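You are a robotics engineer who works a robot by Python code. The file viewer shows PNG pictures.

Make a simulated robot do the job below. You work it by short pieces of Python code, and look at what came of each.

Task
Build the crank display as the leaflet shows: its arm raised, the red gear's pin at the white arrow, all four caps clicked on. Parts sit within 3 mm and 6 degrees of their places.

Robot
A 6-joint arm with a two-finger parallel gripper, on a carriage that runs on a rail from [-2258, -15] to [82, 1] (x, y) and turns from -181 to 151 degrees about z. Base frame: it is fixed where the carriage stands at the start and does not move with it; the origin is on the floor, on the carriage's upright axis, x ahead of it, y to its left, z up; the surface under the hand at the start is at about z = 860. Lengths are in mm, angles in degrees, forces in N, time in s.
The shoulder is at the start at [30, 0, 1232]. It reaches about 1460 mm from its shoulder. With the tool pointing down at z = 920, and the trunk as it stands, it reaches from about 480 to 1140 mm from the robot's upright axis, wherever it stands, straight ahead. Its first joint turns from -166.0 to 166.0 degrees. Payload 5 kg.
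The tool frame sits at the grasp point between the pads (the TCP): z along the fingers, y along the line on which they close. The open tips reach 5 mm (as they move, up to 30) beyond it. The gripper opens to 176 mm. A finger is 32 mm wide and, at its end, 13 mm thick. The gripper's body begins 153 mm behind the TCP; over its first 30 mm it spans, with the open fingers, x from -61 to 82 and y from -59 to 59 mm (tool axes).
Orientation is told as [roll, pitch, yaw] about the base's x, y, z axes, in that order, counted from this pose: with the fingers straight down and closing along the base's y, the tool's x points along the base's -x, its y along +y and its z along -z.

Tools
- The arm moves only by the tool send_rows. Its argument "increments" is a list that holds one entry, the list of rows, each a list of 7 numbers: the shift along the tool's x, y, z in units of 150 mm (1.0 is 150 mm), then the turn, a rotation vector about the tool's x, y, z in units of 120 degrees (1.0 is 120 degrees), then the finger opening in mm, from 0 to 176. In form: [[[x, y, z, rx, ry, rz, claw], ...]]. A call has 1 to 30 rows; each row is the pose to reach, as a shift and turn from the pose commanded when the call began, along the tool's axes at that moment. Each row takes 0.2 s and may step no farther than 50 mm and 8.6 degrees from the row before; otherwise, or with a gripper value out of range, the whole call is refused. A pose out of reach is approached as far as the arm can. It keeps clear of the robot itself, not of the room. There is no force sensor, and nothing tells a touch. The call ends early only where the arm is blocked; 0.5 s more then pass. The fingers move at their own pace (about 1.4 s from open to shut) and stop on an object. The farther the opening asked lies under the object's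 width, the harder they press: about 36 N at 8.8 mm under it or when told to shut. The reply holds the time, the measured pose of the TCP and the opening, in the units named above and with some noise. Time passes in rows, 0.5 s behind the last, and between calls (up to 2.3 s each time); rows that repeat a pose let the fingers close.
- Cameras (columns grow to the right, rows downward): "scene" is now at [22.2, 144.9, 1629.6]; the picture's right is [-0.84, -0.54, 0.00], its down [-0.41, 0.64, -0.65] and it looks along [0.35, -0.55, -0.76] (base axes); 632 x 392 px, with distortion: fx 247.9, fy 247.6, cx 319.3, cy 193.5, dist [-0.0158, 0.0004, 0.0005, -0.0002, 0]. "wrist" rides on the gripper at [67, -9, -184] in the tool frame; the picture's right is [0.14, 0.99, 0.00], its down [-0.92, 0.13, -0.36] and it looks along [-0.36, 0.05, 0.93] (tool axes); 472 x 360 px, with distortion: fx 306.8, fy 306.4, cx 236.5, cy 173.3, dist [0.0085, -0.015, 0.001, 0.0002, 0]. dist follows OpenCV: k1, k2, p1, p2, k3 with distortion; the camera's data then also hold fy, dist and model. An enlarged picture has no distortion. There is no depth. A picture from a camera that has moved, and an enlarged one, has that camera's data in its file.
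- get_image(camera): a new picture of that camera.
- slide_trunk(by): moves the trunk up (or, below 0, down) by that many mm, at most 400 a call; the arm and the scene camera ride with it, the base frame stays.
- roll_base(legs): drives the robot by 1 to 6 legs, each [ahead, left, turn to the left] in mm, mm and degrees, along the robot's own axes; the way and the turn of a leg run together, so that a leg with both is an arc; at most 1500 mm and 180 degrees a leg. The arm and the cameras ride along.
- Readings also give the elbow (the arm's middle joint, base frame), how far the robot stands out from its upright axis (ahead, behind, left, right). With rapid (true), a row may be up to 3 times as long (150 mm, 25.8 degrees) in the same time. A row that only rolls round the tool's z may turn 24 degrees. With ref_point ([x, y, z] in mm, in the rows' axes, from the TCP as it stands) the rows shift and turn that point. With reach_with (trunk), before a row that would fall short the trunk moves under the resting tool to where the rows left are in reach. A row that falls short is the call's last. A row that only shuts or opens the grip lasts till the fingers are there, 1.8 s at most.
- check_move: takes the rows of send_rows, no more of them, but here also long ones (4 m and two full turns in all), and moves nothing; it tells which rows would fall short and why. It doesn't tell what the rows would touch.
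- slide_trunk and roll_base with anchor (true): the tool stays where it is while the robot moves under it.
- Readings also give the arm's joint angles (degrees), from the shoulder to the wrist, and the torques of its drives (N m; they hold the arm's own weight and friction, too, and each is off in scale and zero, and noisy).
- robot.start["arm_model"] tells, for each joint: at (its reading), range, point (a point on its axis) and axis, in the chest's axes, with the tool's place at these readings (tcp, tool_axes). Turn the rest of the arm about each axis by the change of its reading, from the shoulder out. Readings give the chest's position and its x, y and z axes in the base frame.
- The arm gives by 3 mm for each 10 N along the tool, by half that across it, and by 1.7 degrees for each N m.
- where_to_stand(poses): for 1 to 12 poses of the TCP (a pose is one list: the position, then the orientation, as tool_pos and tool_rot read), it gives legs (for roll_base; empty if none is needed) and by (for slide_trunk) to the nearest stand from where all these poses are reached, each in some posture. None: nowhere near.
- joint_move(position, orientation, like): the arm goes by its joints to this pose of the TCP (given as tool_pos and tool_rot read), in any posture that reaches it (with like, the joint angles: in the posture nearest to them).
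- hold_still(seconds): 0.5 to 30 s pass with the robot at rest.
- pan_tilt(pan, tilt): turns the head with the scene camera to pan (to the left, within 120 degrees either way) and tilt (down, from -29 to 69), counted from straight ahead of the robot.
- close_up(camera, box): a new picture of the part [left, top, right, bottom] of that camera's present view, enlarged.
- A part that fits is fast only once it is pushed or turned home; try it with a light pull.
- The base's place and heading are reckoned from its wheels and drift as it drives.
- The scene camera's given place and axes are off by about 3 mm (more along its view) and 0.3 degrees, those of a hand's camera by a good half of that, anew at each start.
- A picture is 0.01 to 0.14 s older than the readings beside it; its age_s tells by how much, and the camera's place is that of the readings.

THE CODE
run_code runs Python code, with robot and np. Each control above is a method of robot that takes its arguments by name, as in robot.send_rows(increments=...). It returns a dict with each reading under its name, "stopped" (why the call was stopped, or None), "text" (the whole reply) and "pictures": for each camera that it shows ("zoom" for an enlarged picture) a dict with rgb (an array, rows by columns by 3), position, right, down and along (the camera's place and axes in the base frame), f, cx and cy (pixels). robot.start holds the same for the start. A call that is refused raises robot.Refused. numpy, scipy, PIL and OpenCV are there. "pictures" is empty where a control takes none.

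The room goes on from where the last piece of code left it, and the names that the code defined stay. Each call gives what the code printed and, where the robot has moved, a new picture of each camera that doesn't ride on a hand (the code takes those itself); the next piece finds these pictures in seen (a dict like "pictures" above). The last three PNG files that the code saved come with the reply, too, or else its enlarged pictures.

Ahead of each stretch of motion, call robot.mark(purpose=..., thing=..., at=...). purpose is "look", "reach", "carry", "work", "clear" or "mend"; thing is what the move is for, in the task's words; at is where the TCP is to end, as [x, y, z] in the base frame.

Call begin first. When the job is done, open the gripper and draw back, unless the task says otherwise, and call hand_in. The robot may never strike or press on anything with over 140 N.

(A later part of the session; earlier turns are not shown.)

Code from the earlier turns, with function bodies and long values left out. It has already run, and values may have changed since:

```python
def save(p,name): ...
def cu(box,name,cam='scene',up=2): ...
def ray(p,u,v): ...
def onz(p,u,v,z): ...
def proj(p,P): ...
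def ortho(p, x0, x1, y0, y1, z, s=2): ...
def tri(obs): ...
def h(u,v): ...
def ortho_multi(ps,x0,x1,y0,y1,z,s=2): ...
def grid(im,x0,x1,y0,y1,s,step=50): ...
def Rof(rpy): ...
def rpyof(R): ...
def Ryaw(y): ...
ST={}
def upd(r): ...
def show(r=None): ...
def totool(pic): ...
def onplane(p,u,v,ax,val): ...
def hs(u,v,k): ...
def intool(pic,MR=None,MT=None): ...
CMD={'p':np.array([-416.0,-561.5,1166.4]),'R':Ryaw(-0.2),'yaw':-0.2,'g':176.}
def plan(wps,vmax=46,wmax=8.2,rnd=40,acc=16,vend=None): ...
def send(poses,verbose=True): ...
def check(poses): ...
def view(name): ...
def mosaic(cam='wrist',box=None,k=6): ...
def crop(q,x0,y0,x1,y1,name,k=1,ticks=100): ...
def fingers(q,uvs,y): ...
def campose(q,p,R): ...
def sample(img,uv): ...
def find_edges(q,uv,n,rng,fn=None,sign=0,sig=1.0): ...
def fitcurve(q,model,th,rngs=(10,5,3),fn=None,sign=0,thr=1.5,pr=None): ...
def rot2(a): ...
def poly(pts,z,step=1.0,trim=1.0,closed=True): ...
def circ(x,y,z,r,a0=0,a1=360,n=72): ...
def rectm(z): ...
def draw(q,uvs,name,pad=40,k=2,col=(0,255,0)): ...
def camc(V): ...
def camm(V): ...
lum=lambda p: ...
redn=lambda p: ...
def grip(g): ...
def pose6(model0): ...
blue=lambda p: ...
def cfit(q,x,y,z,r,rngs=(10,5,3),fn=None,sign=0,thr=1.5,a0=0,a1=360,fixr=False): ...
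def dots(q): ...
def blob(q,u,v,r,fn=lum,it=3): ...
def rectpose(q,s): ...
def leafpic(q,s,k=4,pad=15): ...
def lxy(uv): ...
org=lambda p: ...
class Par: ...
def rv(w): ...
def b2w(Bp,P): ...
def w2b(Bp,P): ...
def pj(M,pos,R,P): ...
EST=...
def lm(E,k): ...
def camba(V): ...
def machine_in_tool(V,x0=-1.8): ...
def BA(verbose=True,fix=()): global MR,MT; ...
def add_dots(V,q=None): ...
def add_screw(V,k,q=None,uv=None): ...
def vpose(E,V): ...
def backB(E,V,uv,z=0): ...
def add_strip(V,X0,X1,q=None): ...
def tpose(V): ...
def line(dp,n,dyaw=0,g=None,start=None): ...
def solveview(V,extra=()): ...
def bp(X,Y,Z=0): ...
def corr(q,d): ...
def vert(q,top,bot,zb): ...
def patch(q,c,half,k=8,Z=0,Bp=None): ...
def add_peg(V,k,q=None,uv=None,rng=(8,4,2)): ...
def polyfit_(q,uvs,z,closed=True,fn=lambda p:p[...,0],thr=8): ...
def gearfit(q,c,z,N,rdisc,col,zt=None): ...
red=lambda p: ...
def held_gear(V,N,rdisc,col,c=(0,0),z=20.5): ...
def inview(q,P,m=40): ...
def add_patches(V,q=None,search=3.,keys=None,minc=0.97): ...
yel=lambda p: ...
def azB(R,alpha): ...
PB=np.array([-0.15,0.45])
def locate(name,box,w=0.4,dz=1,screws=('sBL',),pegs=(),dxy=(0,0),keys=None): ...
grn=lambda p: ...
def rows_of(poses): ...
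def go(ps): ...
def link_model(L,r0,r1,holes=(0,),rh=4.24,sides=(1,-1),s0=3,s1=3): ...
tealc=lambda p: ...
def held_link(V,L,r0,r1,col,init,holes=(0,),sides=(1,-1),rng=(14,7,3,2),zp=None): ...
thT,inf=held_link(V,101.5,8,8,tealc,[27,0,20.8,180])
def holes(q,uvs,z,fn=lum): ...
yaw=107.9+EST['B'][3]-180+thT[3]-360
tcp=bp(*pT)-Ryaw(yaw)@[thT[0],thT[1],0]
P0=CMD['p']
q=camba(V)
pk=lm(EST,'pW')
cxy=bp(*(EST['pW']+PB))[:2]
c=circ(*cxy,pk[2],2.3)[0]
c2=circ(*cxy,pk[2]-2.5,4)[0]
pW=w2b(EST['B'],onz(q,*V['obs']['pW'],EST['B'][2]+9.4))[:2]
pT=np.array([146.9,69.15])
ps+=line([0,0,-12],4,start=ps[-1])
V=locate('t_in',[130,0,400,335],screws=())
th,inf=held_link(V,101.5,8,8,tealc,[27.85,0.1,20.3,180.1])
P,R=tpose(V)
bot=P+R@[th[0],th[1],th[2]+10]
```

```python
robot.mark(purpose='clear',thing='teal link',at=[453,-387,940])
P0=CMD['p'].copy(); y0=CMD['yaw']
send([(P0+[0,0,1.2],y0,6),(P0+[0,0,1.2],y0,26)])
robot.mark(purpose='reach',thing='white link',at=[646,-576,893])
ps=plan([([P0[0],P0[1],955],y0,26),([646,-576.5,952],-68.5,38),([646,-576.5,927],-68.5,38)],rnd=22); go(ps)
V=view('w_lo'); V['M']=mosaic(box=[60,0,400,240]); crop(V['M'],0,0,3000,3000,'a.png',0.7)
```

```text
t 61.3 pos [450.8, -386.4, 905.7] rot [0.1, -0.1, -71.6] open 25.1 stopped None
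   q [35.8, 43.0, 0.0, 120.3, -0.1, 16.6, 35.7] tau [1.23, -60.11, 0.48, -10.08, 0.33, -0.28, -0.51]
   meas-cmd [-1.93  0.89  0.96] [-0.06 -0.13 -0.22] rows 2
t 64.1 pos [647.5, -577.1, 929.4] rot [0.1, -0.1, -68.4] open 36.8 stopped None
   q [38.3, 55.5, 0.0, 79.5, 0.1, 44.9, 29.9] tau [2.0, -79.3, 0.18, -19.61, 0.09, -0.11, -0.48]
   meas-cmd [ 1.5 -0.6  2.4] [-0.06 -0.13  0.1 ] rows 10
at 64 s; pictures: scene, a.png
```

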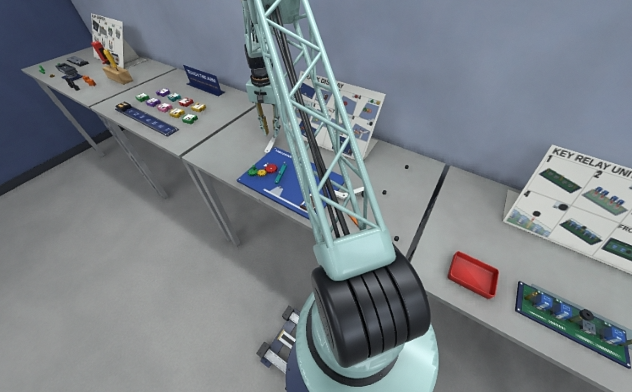

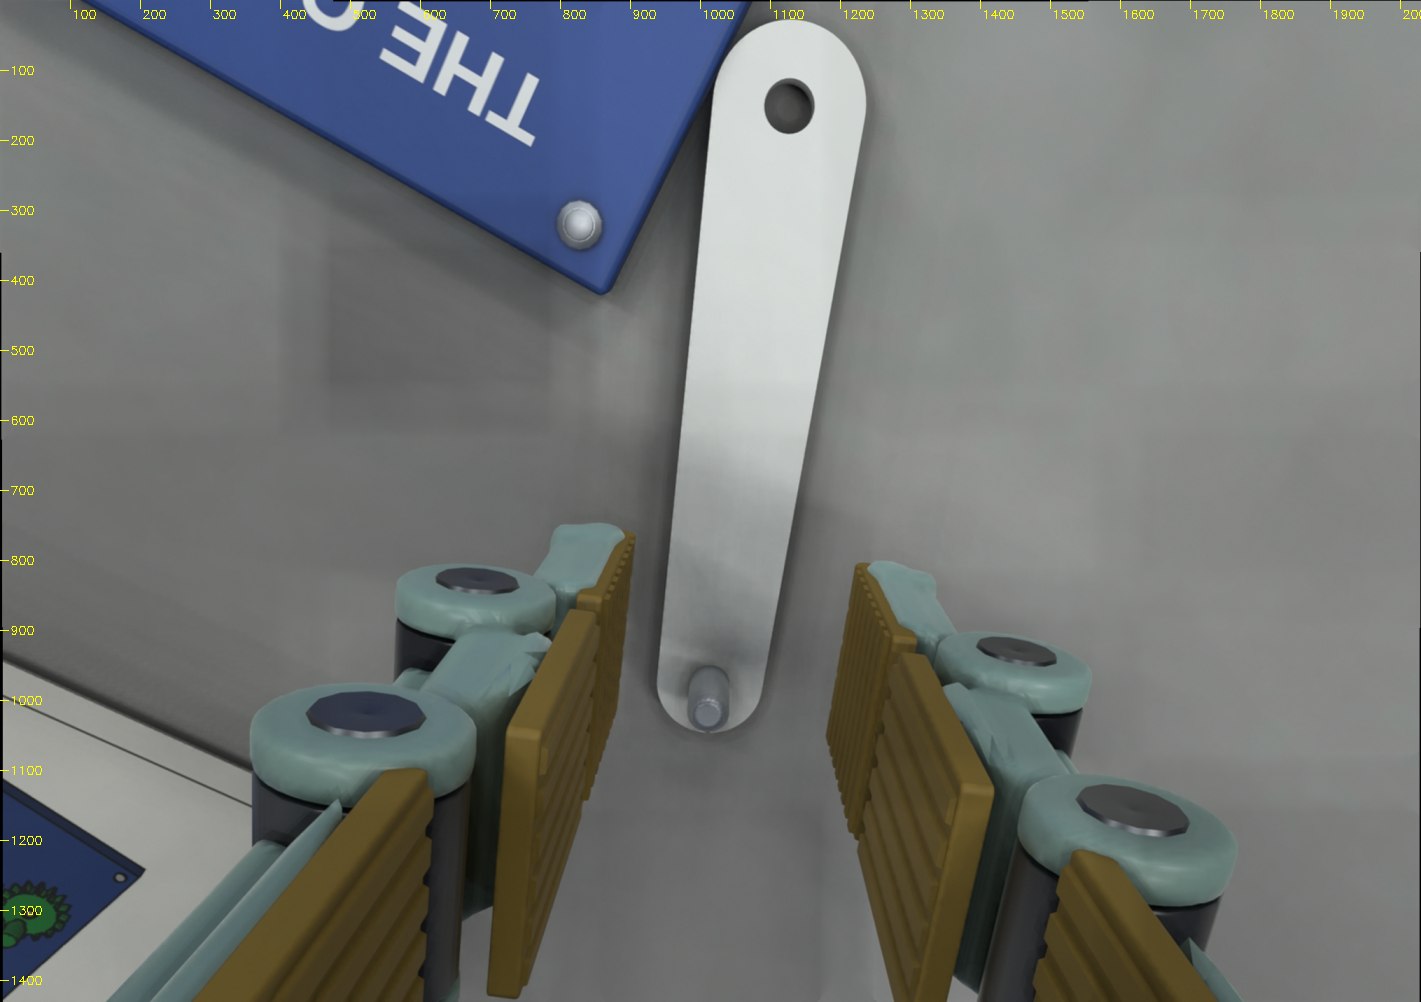

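```python
V['obs']={}; V['w']=1.; add_patches(V); add_screw(V,'sTL'); solveview(V)
P,R=tpose(V); z=P[2]-872.3; print(z)
q=intool(V['M'])
c=onplane(q,789/0.7,105/0.7,2,z); hole,inf=cfit(q,c[0],c[1],z,4.24,(5,3),fn=lum); print(hole.round(2))
c=onplane(q,708/0.7,712/0.7,2,z-17.5); print('pin',c,np.linalg.norm(c[:2]-hole[:2]))
ang=np.degrees(np.arctan2(*(c[:2]-hole[:2])[::-1]))
th,inf=fitcurve(q,lambda t: pose6(link_model(t[3],t[4],t[5]))([t[0],t[1],z,t[2],0,0]),[hole[0],hole[1],ang,105.5,13,10],(6,3,2),fn=lum,thr=2); print(th.round(2),inf['rms'],inf['frac'])
draw(q,[inf['uv']],'a.png',pad=60,k=1.2)
print('hole on board frame',w2b(EST['B'],P+R@[th[0],th[1],z]))
```

```text
x0 [2.33 1.2 ] 0.994; 
sTL [ 590.72 -531.82    3.97] 0.25 1.0
view [ 2.4  -1.03  0.07 -0.03 -0.04  0.09] +- [0.26 0.26 0.68 0.2  0.2  0.15] max res 0.6
54.773649659116245
[85.21 -1.99  4.24]
pin [-18.59263127  -2.10075668  37.27364966] 103.80767323465555
[  85.21   -1.99 -179.95  104.42   12.95   10.47] 0.0994538120274163 0.996031746031746
hole on board frame [-22.36937279 208.36783541  -2.09237795]
at 64 s; pictures: a.png
```

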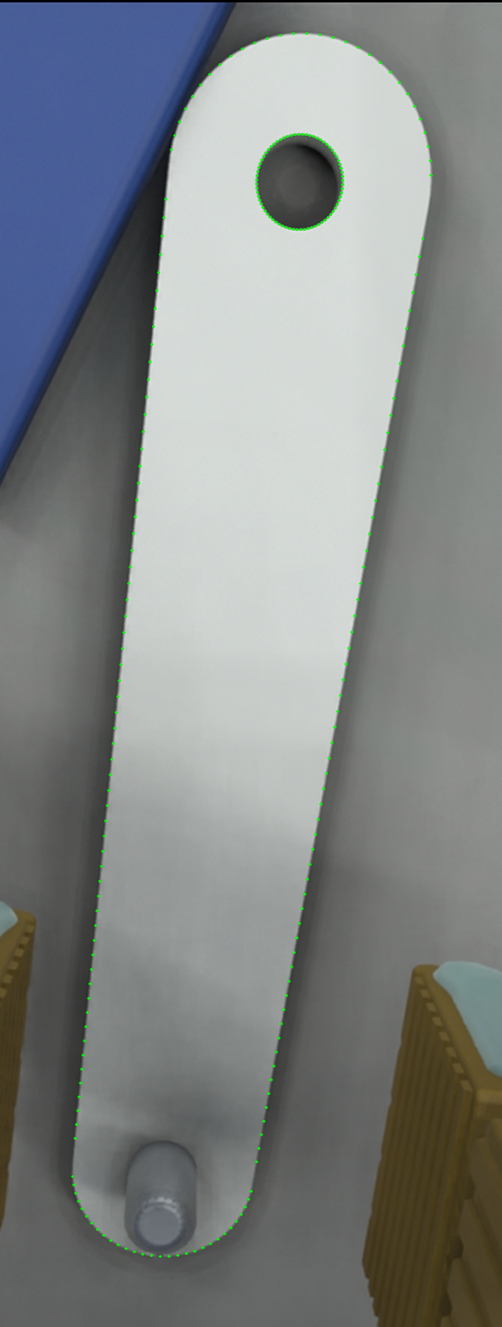

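```python
tg=CMD['p']+CMD['R']@[th[0]-82,-1.0,55.2-20.8]
ps=plan([(tg,-68.55,34)],acc=12); ps+=[(ps[-1][0],ps[-1][1],34),(ps[-1][0],ps[-1][1],12)]
send(ps)
V=view('w_grip'); V['M']=mosaic(box=[180,0,310,210]); crop(V['M'],0,0,3000,3000,'a.png',1.0)
thW,inf=held_link(V,104.8,13,10.5,lum,[82,0,20.8,180]); draw(V['M'],[inf['uv']],'b.png',pad=60,k=1.0);
```

```text
t 65.8 pos [644.3, -572.5, 893.6] rot [0.0, 0.1, -68.4] open 22.6 stopped None
   q [38.2, 57.4, 0.0, 80.3, 0.1, 42.4, 30.0] tau [1.09, -78.64, 0.14, -17.73, -0.17, 0.13, -0.58]
   meas-cmd [0.41 1.38 1.  ] [0.09 0.04 0.15] rows 5
held [ 80.31  -0.32  20.13 179.73   0.01  -0.05] 0.31 0.89
at 66 s; pictures: scene, a.png, b.png
```

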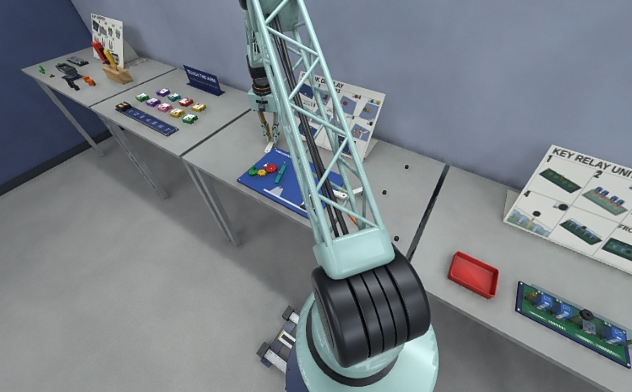

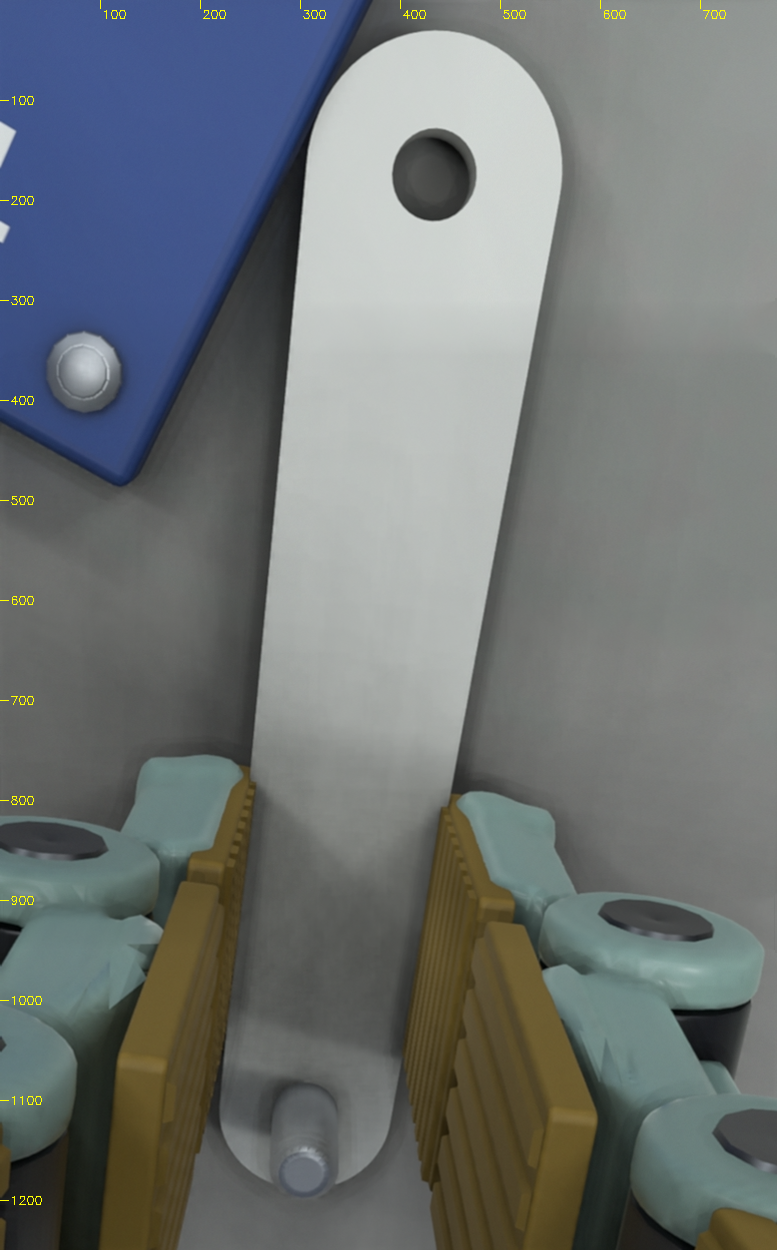

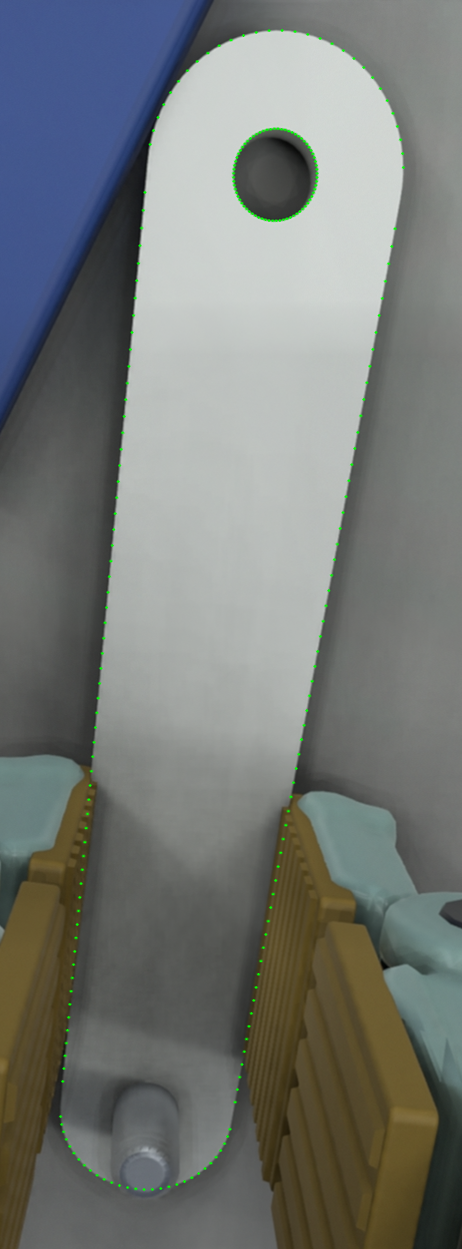

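```python
yaw=95.73+EST['B'][3]-180+thW[3]-360
tcp=bp(*pW)-Ryaw(yaw)@[thW[0],thW[1],0]+[-0.3,0,0]; tcp[2]=EST['B'][2]+10+2.8+thW[2]+10
print(tcp,yaw)
robot.mark(purpose='carry',thing='white link',at=[float(tcp[0]),float(tcp[1]),904.5])
P0=CMD['p']
ps=plan([([P0[0]+5,P0[1],958],CMD['yaw'],12),(tcp+[0,0,40],yaw,12),(tcp+[0,0,2],yaw,12)],rnd=22); ps+=line([0,0,-2],1,start=ps[-1]); go(ps)
V=view('w_pre'); V['M']=mosaic(box=[0,0,472,335]); crop(V['M'],0,0,3000,3000,'a.png',0.5)
```

```text
[ 423.96256444 -426.16293003  917.26227722] -84.10568065635243
t 68.4 pos [422.6, -424.6, 918.1] rot [-0.1, 0.1, -84.1] open 22.6 stopped None
   q [40.0, 42.0, 0.0, 120.0, 0.0, 18.1, 43.8] tau [-0.33, -60.38, -1.71, -10.87, 0.4, 0.11, -0.6]
   meas-cmd [-1.36  1.56  0.84] [0.09 0.11 0.01] rows 11
at 68 s; pictures: scene, a.png
```

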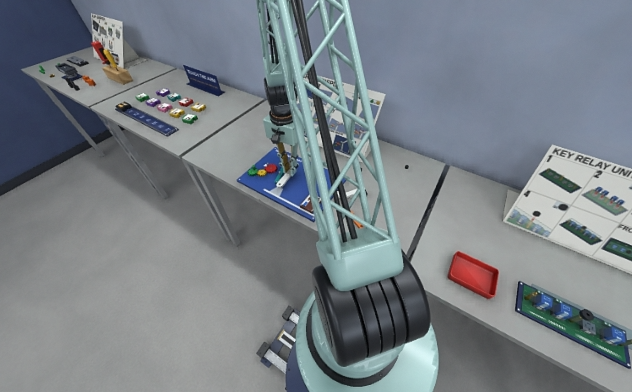

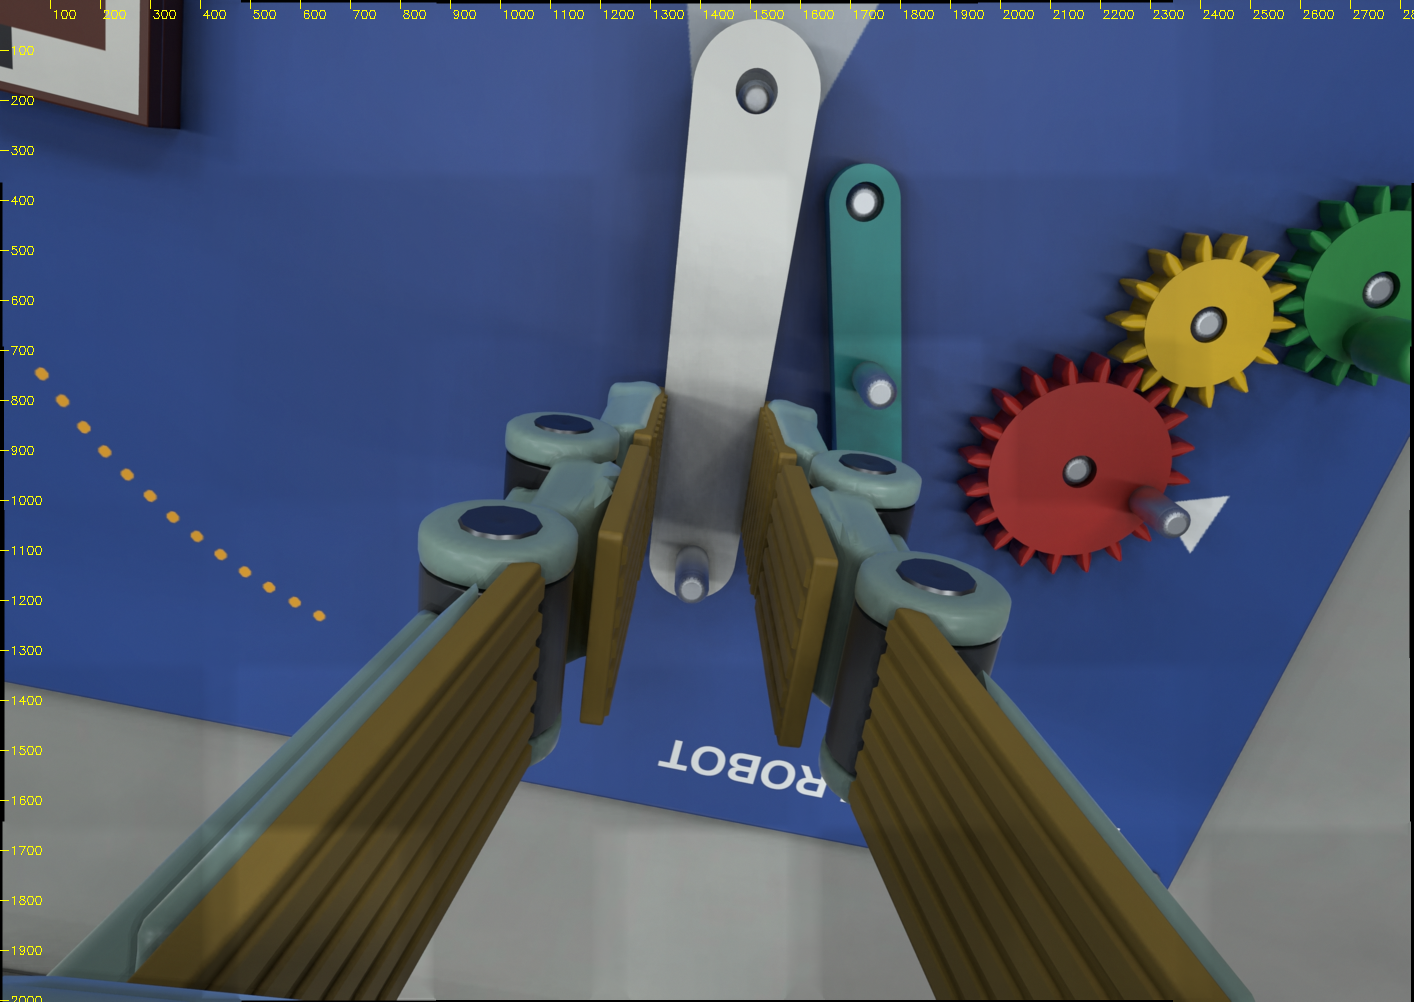

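```python
V['obs']={}; add_patches(V); add_dots(V)
solveview(V); q=camba(V)
for k,uv in V['obs'].items(): print(k,(proj(q,lm(EST,k))-uv).round(1),end=' ')
print()
th,inf=held_link(V,104.8,13,10.5,lum,[80.3,-0.3,20.2,179.7])
P,R=tpose(V); bot=P+R@[th[0],th[1],th[2]+10]; print('hole bottom',w2b(EST['B'],bot).round(2),'peg',pW,'dir',azB(R,th[3]))
zb=EST['B'][2]
c=onz(q,756*2,99*2,zb+9.4); t,i=cfit(q,c[0],c[1],zb+9.4,2.3,(4,2),fn=lum); print('peg seen',w2b(EST['B'],np.r_[t[:2],0]).round(2),t[2],i['frac'])
def teal_on_board(q,upto=55,fr=0):
    Bp=EST[BK] if 'BK' in globals() else EST['B']; c=b2w(Bp,[147,69,10])
    def m(t):
        a,b=circ(0,0,0,4.24); P=[a];T=[b]
        for s in(1,-1):
            a,b=poly([[fr,8*s],[upto,8*s]],0,50,closed=False); P.append(a);T.append(b)
        return pose6((np.concatenate(P),np.concatenate(T)))([t[0],t[1],c[2],t[2],0,0])
    t,i=fitcurve(q,m,[c[0],c[1],108+Bp[3]],(6,3,2),fn=tealc,thr=1.5); print('teal',w2b(Bp,np.r_[t[:2],0])[:2].round(2),(t[2]-Bp[3]).round(2),i['rms'],i['frac']); return t,i
t,i=teal_on_board(q)
draw(q,[inf['uv'],i['uv']],'a.png',pad=30,k=1.1);
```

```text
a1 [-0.76 -0.95] 0.998; a2 [-0.74 -0.81] 0.999; 
view [-0.25  0.4  -0.2   0.2   0.16  0.08] +- [0.07 0.05 0.03 0.05 0.03 0.01] max res 1.0
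a1 [ 0.1 -0.3] a2 [-0.   0.3] d0 [0.1 0.1] d1 [0.1 0.1] d2 [ 0.  -0.1] d3 [-0.1 -0.1] d4 [-0.1 -0.2] d5 [-0.1 -0.2] d6 [-0.1 -0.2] d7 [0.1 0.3] d8 [0.  0.2] d9 [0.  0.2] d10 [-0.   0.1] d11 [-0. -0.] d12 [ 0.  -0.2] 
held [ 80.32  -0.33  20.19 179.73   0.    -0.14] 0.3 0.89
hole bottom [176.75  53.6   12.83] peg [176.00026159  54.10892152] dir 95.81116813293431
peg seen [ 175.96   54.17 -874.34] 2.26692668338049 1.0
teal [147.01  68.83] 107.94 0.23154773610801652 0.9651162790697675
at 68 s; pictures: a.png
```

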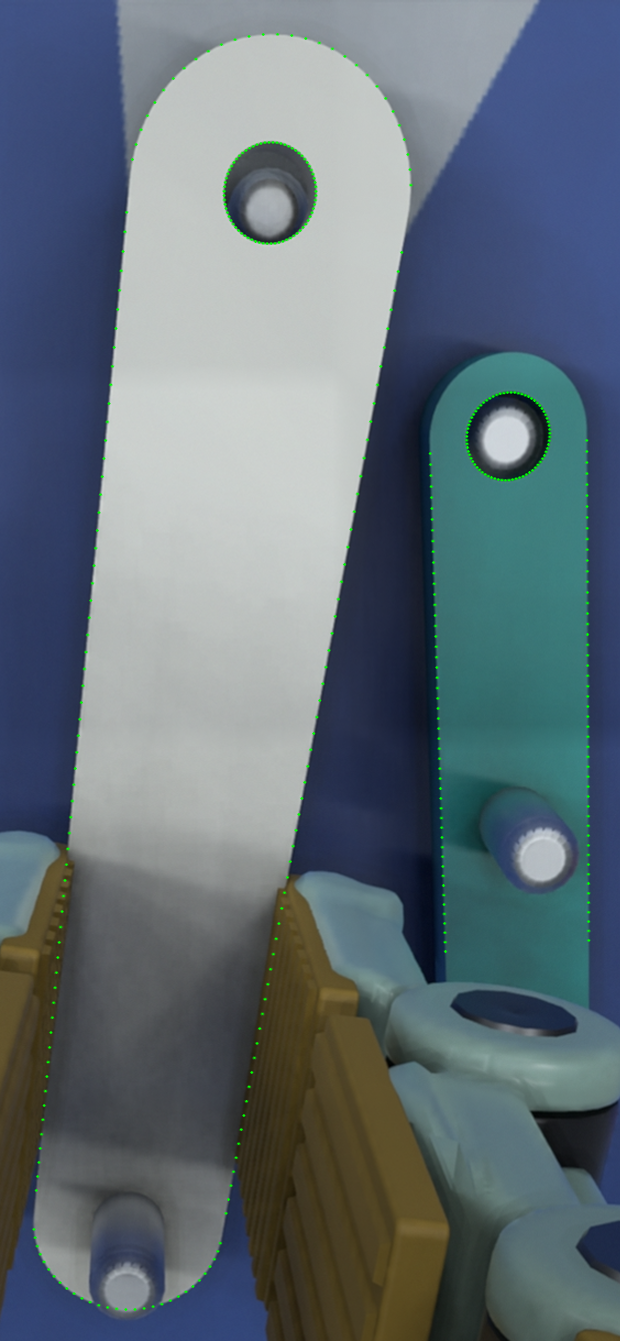

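```python
ps=line([0.65,-0.55,-2],1,-0.08); ps+=line([0,0,-11.8],4,start=ps[-1]); send(ps)
V=locate('w_in',[0,0,472,240],screws=()); add_dots(V,camba(V)); solveview(V)
th,inf=held_link(V,104.8,13,10.5,lum,[80.3,-0.3,20.2,179.7])
P,R=tpose(V); bot=P+R@[th[0],th[1],th[2]+10]; print('hole bottom',w2b(EST['B'],bot).round(2),'dir',azB(R,th[3]))
t,i=teal_on_board(camba(V),45)
crop(V['M'],1100,0,2000,1300,'a.png',1.0)
```

```text
t 69.5 pos [424.4, -426.2, 905.9] rot [-0.1, 0.2, -84.0] open 22.6 stopped None
   q [40.0, 43.2, 0.0, 119.7, 0.1, 17.4, 43.5] tau [0.68, -58.06, 1.55, -12.09, 0.6, -1.04, -0.68]
   meas-cmd [-0.21  0.51  2.44] [0.19 0.12 0.19] rows 5
a1 [ 0.   -1.21] 0.999; a2 [-0.04 -1.15] 0.999; 
view [ 0.49  0.78  0.21  0.   -0.03  0.09] +- [0.51 0.85 1.16 0.4  0.45 0.3 ] max res 0.0
view [0.44 0.22 1.2  0.3  0.27 0.29] +- [0.07 0.04 0.03 0.06 0.03 0.01] max res 0.4
held [ 80.32  -0.35  20.25 179.71  -0.    -0.22] 0.26 0.88
hole bottom [175.69  54.31   0.54] dir 95.96224000577911
teal [146.95  68.82] 107.94 0.1973571316625208 0.9883720930232558
at 70 s; pictures: scene, a.png
```

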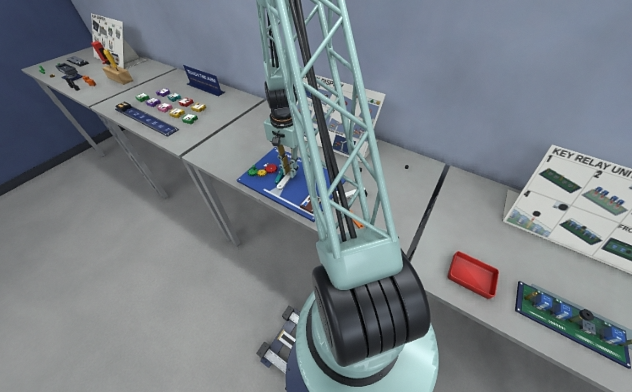

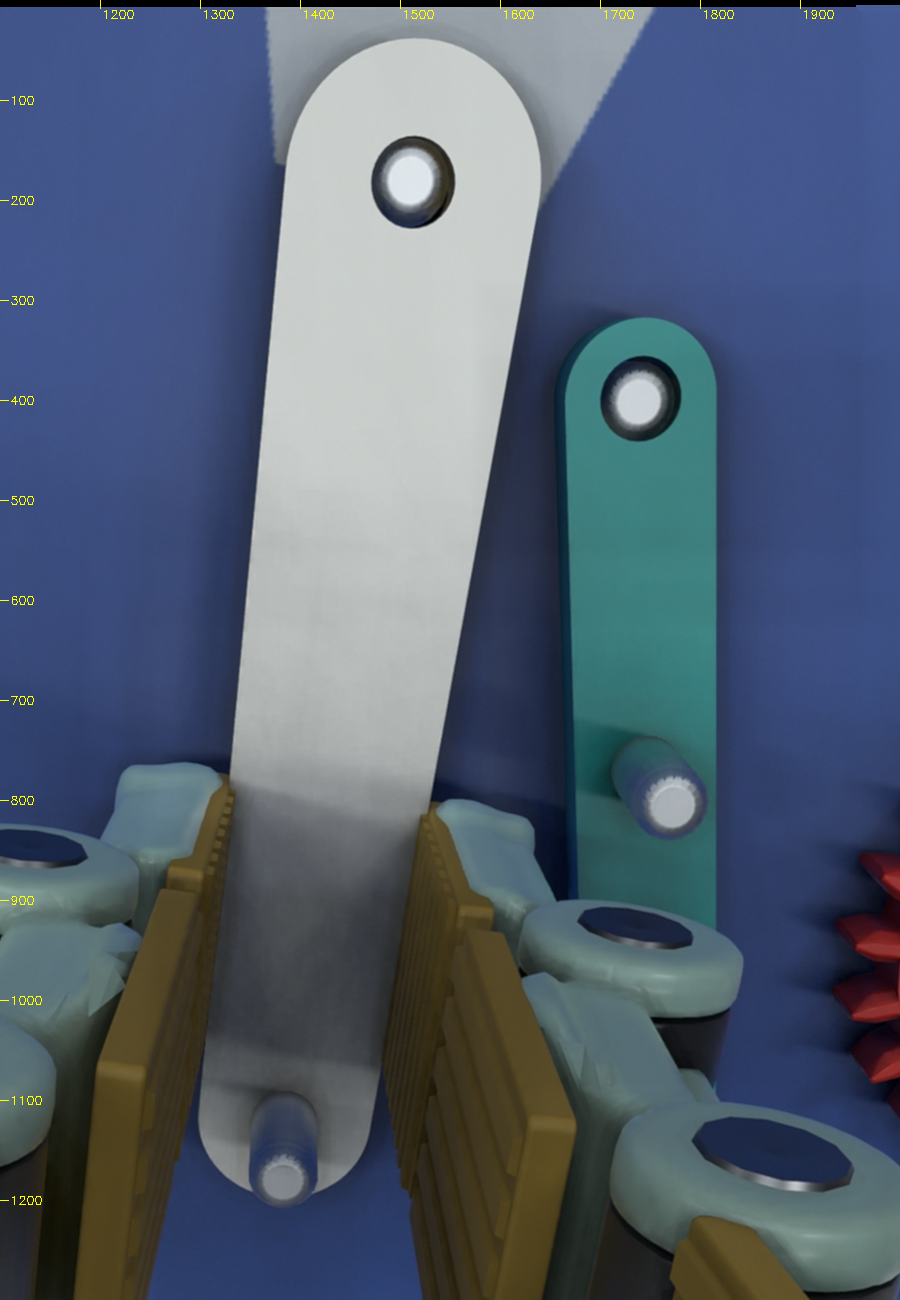

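```python
P0=CMD['p'].copy(); y0=CMD['yaw']
robot.mark(purpose='clear',thing='white link',at=[424,-427,950])
send([(P0+[-0.75,0,0.7],y0,12),(P0+[-0.75,0,0.7],y0,12),(P0+[-0.75,0,0.7],y0,28)])
V=locate('w_rel',[0,0,472,240],screws=()); add_dots(V,camba(V)); solveview(V)
def white_on_board(q):
    Bp=EST[BK] if 'BK' in globals() else EST['B']; c=b2w(Bp,[176,54.1,10]); m=pose6(link_model(104.8,13,10.5))
    t,i=fitcurve(q,lambda t:m([t[0],t[1],c[2],t[2],0,0]),[c[0],c[1],95.8+Bp[3]],(6,3,2),fn=lum,thr=1.5); print('white',w2b(Bp,np.r_[t[:2],0])[:2].round(2),(t[2]-Bp[3]).round(2),i['rms'],i['frac']); return t,i
tw,i=white_on_board(camba(V)); tt,i2=teal_on_board(camba(V),45)
print(np.linalg.norm(tw[:2]+rot2(tw[2])@[104.9,0]-tt[:2]-rot2(tt[2])@[101.5,0]))
crop(V['M'],1100,0,2000,1300,'a.png',1.0)
```

```text
t 70.4 pos [424.1, -426.1, 903.3] rot [0.0, 0.2, -84.3] open 28.3 stopped None
   q [40.1, 43.2, 0.0, 119.8, 0.5, 17.1, 43.6] tau [-0.54, -60.44, -0.19, -10.68, 0.04, 0.1, -0.6]
   meas-cmd [ 0.24  0.61 -0.86] [ 0.2   0.02 -0.11] rows 3
a1 [-0.41 -0.92] 0.999; a2 [-0.36 -0.68] 0.999; 
view [ 1.3   0.44 -1.26  0.17  0.06 -0.14] +- [0.5  0.86 1.17 0.4  0.46 0.31] max res 0.2
view [ 1.18  0.41 -0.89  0.34  0.14 -0.14] +- [0.07 0.04 0.03 0.05 0.03 0.01] max res 0.5
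white [175.64  54.17] 95.75 0.4209711301185749 0.9801587301587301
teal [146.97  68.81] 107.94 0.2037545198154937 0.9883720930232558
49.898248601508726
at 70 s; pictures: scene, a.png
```

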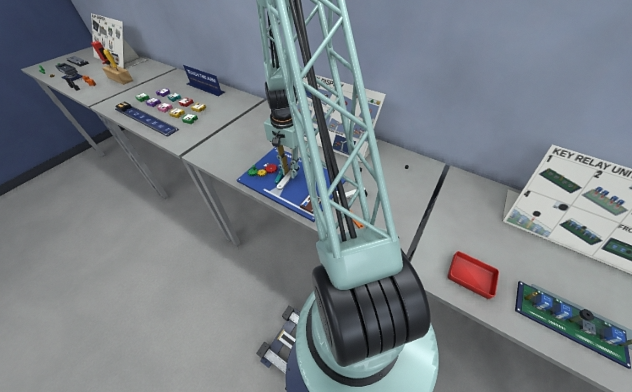

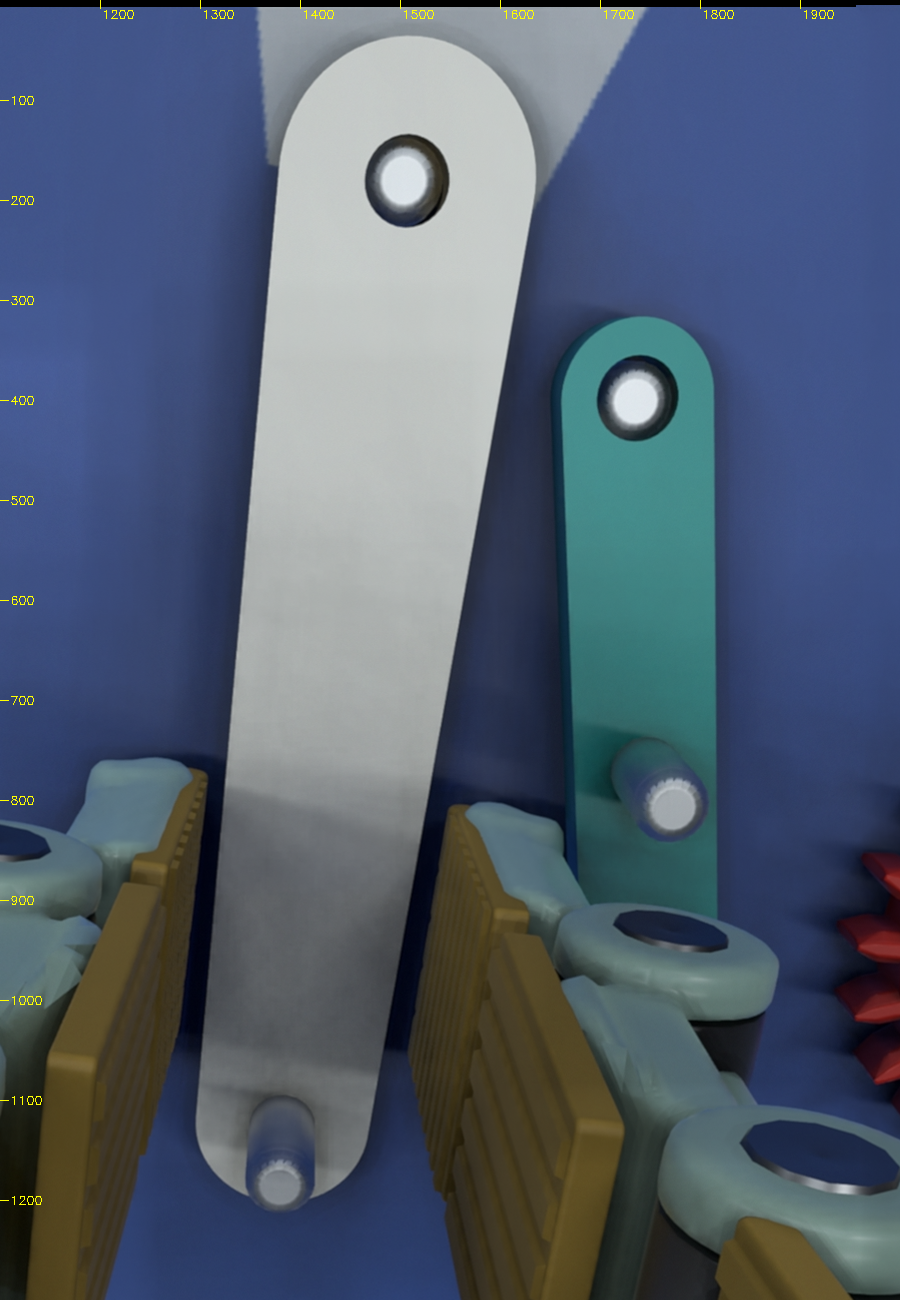

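```python
P0=CMD['p'].copy(); y0=CMD['yaw']
go(plan([([P0[0]-0.5,P0[1],935],y0,28),([P0[0]-5,P0[1]+10,975],y0+15,32)],rnd=15))
r0=ST['r']; print(r0['robot x, y, heading'],r0['chest position'],r0['chest axes'])
robot.mark(purpose='reach',thing='orange link',at=[88,-377,893])
r=upd(robot.roll_base(legs=[[-310,0,0]])); print(r['text'])
```

```text
t 71.9 pos [419.4, -416.7, 975.2] rot [0.1, -0.3, -69.1] open 31.2 stopped None
   q [39.7, 36.7, 0.0, 120.8, 0.0, 22.2, 29.3] tau [0.27, -56.64, 1.67, -12.36, 0.12, 0.02, -0.71]
   meas-cmd [0.54 0.01 0.2 ] [-0.24 -0.2   0.09] rows 5
[-106.0, -0.5, -0.1] [-108.1, -0.9, 1230.2] [[1.0, -0.0033, -0.0001], [0.0033, 1.0, 0.0001], [0.0001, -0.0001, 1.0]]
clock: 74.2
tool_pos: [100.8, -418.3, 974.3]
tool_rot: [0.2, -0.3, -69.2]
opening: 31.2
joint angles: [39.7, 36.7, 0.0, 120.8, 0.1, 22.3, 29.2]
joint torques: [-2.8, -57.19, -0.2, -12.04, -0.14, -0.23, -0.42]
elbow: [-69.3, -276.9, 1726.5]
trunk travel left (down, up): [-199.0, 151.0]
robot x, y, heading: [-422.5, -1.3, -0.4]
stands out: [738.0, 2064.0, 322.0, 483.0]
chest position: [-424.6, -2.6, 1231.5]
chest axes: [[1.0, -0.0045, 0.0], [0.0045, 1.0, 0.0003], [0.0, -0.0003, 1.0]]
head pan, tilt: [-57.0, 49.3]
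at 74 s; pictures: scene
```

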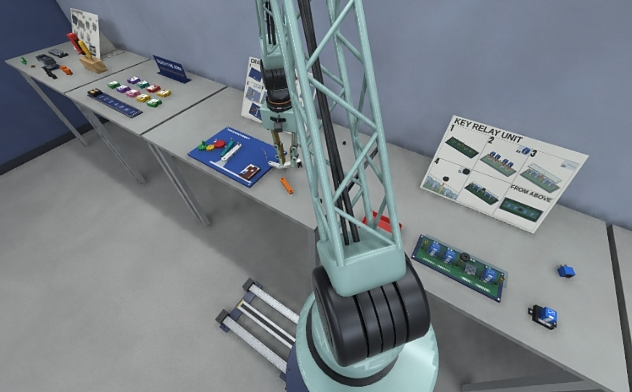

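```python
CMD['p']=CMD['p']+[-317.3,-2.0,0]; CMD['yaw']-=0.07; CMD['R']=Ryaw(CMD['yaw'])
V=view('B0'); V['M']=mosaic(box=[0,0,472,335]); crop(V['M'],0,0,3000,3000,'a.png',0.5)
SB=cu([185,120,305,200],'b.png')
```

```text
at 74 s; pictures: a.png, b.png
```

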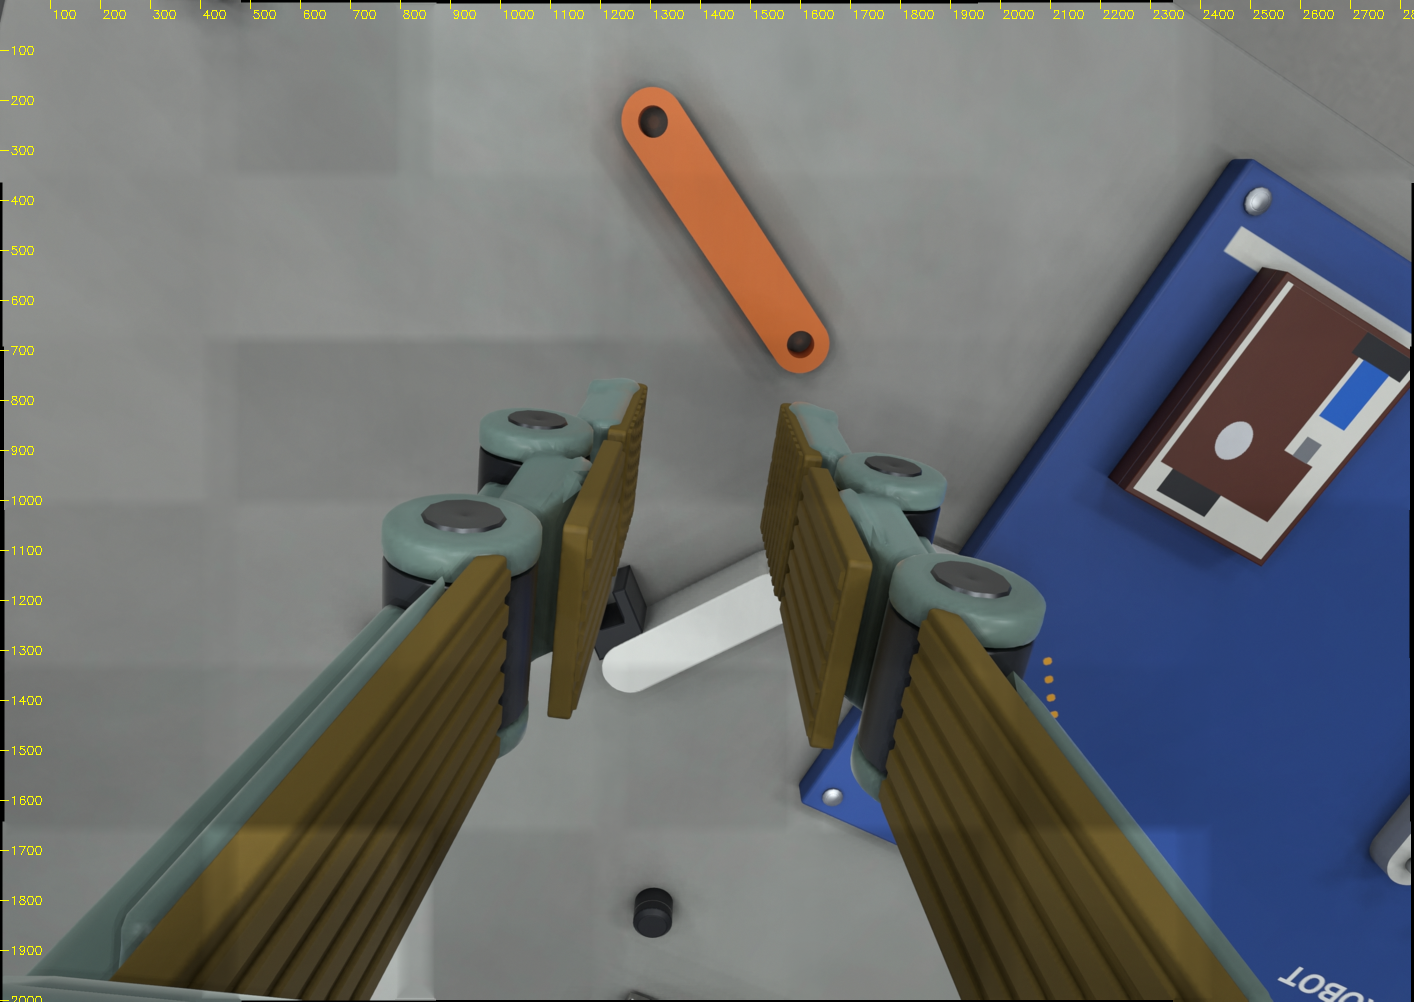

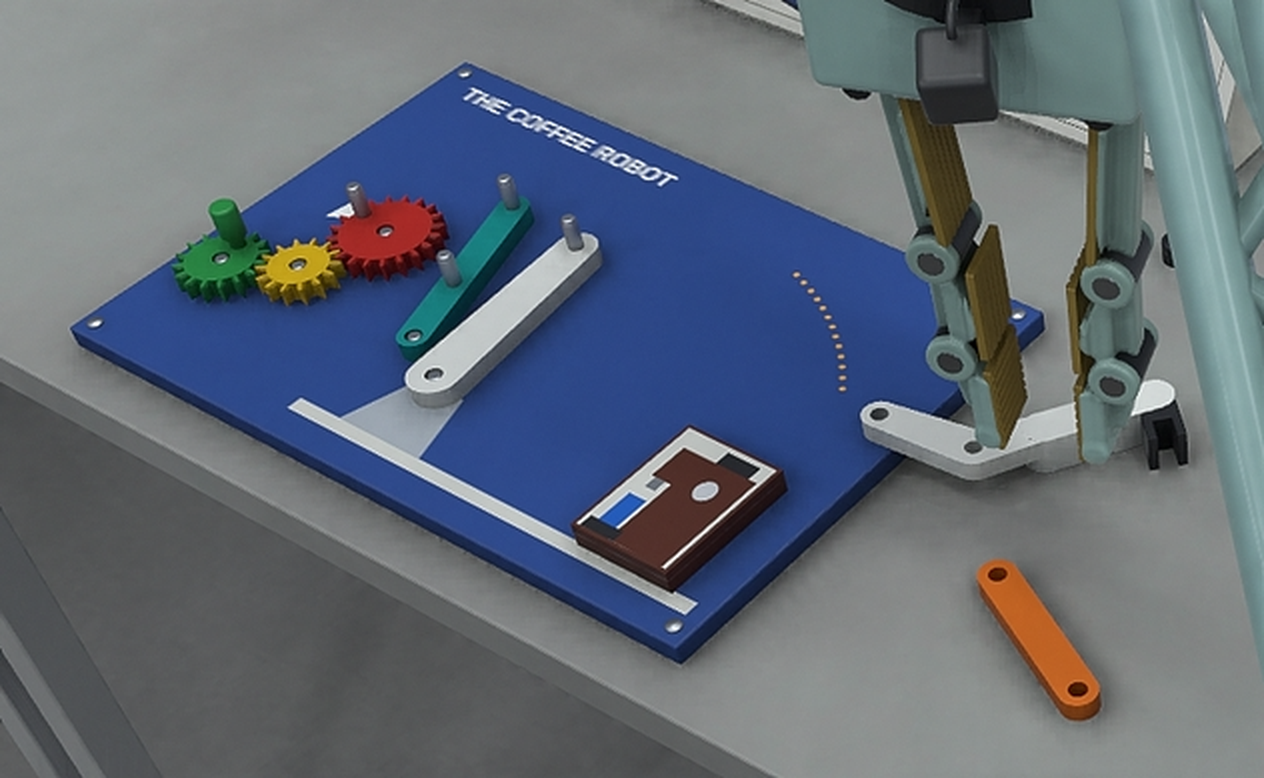

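```python
V['obs']={}; V['w']=0.3; q=camc(V); zb=EST['B'][2]
add_screw(V,'sBR',q,(1258*2,201*2)); add_screw(V,'sTR',q,(832*2,797*2))
for k,uv in dict(d12=(1047,661),d11=(1049,679),d10=(1051,697)).items():
    P=onz(q,uv[0]*2,uv[1]*2,zb); t,i=cfit(q,P[0],P[1],zb,1.6,(4,2),fn=blue); V['obs'][k]=i['c']
a=polyfit_(q,np.array([(1380,311),(1241,227),(1224,250),(1252,267)])*2.,zb,False); V['obs']['stR']=(a[1]+a[2])/2
solveview(V); q=camba(V)
for k,uv in V['obs'].items(): print(k,(proj(q,lm(EST,k))-uv).round(1),end=' ')
org2=lambda p:p[...,0]-p[...,2]
z=872.3
hs_=holes(q,[(653*2,121*2),(800*2,344*2)],z,org2)
d=hs_[1][:2]-hs_[0][:2]
th,inf=fitcurve(q,lambda t: pose6(link_model(t[3],t[4],t[4],holes=(0,t[3])))([t[0],t[1],z,t[2],0,0]),[*hs_[0][:2],np.degrees(np.arctan2(d[1],d[0])),78,9],(6,3,2),fn=org2,thr=2); print(th.round(2),inf['rms'],inf['frac'])
OC=th[:2]+rot2(th[2])@[th[3]/2,0]; print(OC); thO0=th
draw(q,[inf['uv']],'a.png',pad=30,k=1.5)
print('cap',onz(q,653*2,919*2,876))
```

```text
sBR [ 218.13 -291.96    4.08] 0.42 1.0
sTR [ 219.53 -534.68    4.13] 0.48 1.0
poly 0.02868740081854034 1.0
view [ 1.79 -1.25 -0.99 -0.14 -0.05  0.02] +- [0.31 0.69 0.5  0.2  0.18 0.12] max res 0.5
sBR [-0.1 -0.1] sTR [0.1 0. ] d12 [-0.2 -0.1] d11 [ 0.1 -0. ] d10 [0.  0.1] stR [0.1 0.1] [[53.47, -359.6, 4.22], [123.36, -394.38, 4.24]] 78.06 -26.5
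[  53.46 -359.62  -26.44   78.06    9.03] 0.18748418349418122 0.9969135802469136
[  88.40450919 -377.00177517]
cap [ 188.51187599 -620.57421201  876.        ]
at 74 s; pictures: a.png
```

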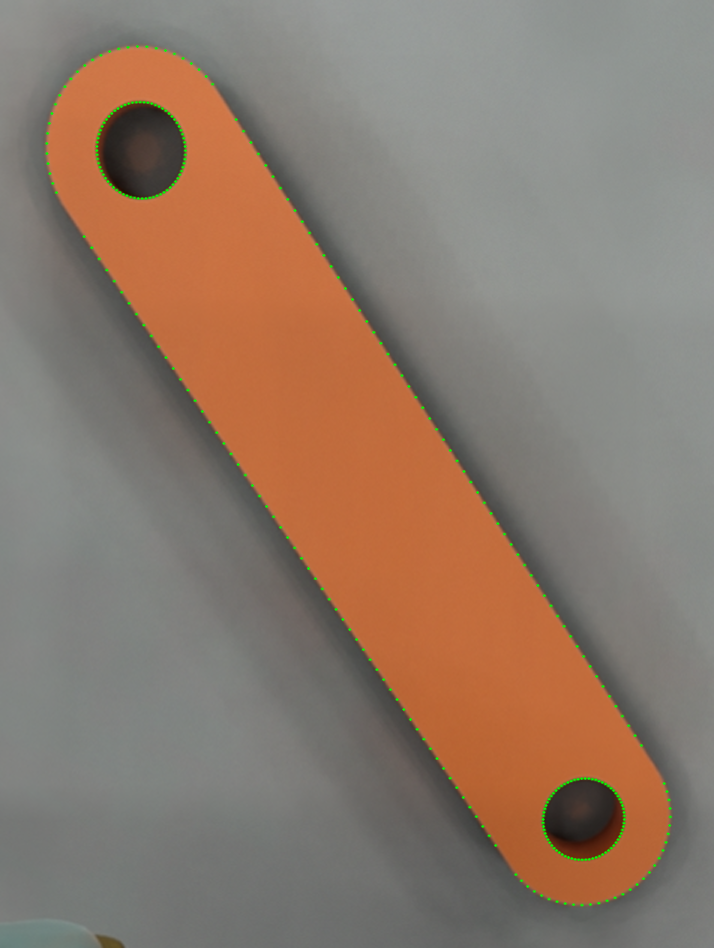

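```python
ps=plan([([OC[0],OC[1],930],-26.45,31),([OC[0],OC[1],893.2],-26.45,30)],rnd=20,acc=14); ps+=[(ps[-1][0],ps[-1][1],30),(ps[-1][0],ps[-1][1],8)]
go(ps)
V=view('o_grip'); V['M']=mosaic(box=[190,50,295,240])
thO,inf=held_link(V,78,9,9,org2,[39,0,20.8,180],holes=(0,78)); draw(V['M'],[inf['uv']],'a.png',pad=120,k=1.0);
```

```text
t 76.9 pos [87.7, -376.8, 893.3] rot [-0.3, 0.0, -26.3] open 17.4 stopped None
   q [37.4, 42.8, 0.0, 125.9, -1.0, 11.2, -10.3] tau [0.42, -56.43, 1.0, -8.12, -0.08, -0.06, -0.47]
   meas-cmd [-0.7  0.2  0.1] [-0.27  0.13  0.15] rows 11
held [ 40.11   0.05  18.76 180.05  -0.02   0.24] 0.32 0.83
at 77 s; pictures: scene, a.png
```

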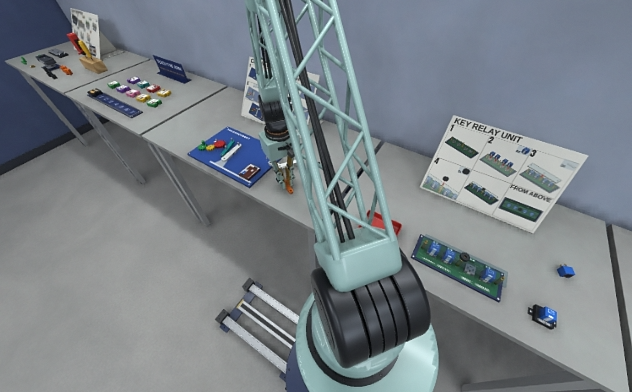

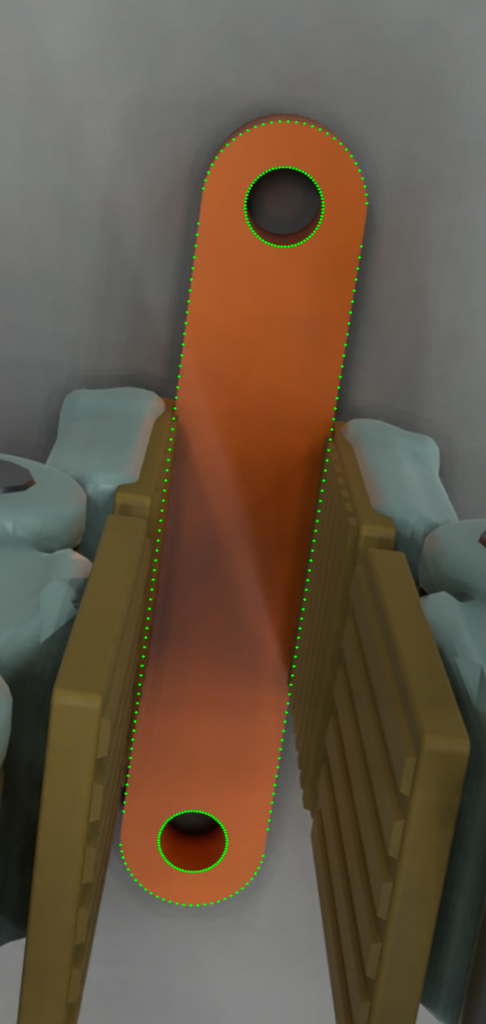

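```python
pinR=np.array([57.72,120.85]); pinM=np.array([134.63,106.91])
dirB=np.degrees(np.arctan2(*(pinR-pinM)[::-1])); yaw=dirB+EST['B'][3]-180+thO[3]-360
cT_=np.r_[thO[:2]+rot2(thO[3])@[39,0],0]
tcp=bp(*(pinR+pinM)/2)-Ryaw(yaw)@cT_+[-0.4,0,0]; tcp[2]=EST['B'][2]+27.5+3.2+19.5+10+0.5
print(tcp,yaw)
robot.mark(purpose='carry',thing='orange link',at=[float(tcp[0]),float(tcp[1]),914])
P0=CMD['p']
ps=plan([([P0[0],P0[1],955],CMD['yaw'],8),(tcp+[0,0,28],yaw,8),(tcp+[0,0,2],yaw,8)],rnd=22); ps+=line([0,0,-2],1,start=ps[-1]); go(ps)
V=view('o_pre'); V['M']=mosaic(box=[0,0,472,335]); crop(V['M'],0,0,3000,3000,'a.png',0.5)
```

```text
[ 496.66485919 -405.67182803  935.03524104] -9.78659465199803
t 80.1 pos [496.3, -404.7, 937.2] rot [-0.3, -0.3, -9.9] open 17.4 stopped None
   q [24.0, 59.0, 0.0, 69.6, -0.2, 51.1, -14.3] tau [0.12, -80.19, -0.68, -21.23, -0.02, 0.11, -0.32]
   meas-cmd [-0.36  0.97  2.16] [-0.35 -0.24 -0.11] rows 14
at 80 s; pictures: scene, a.png
```

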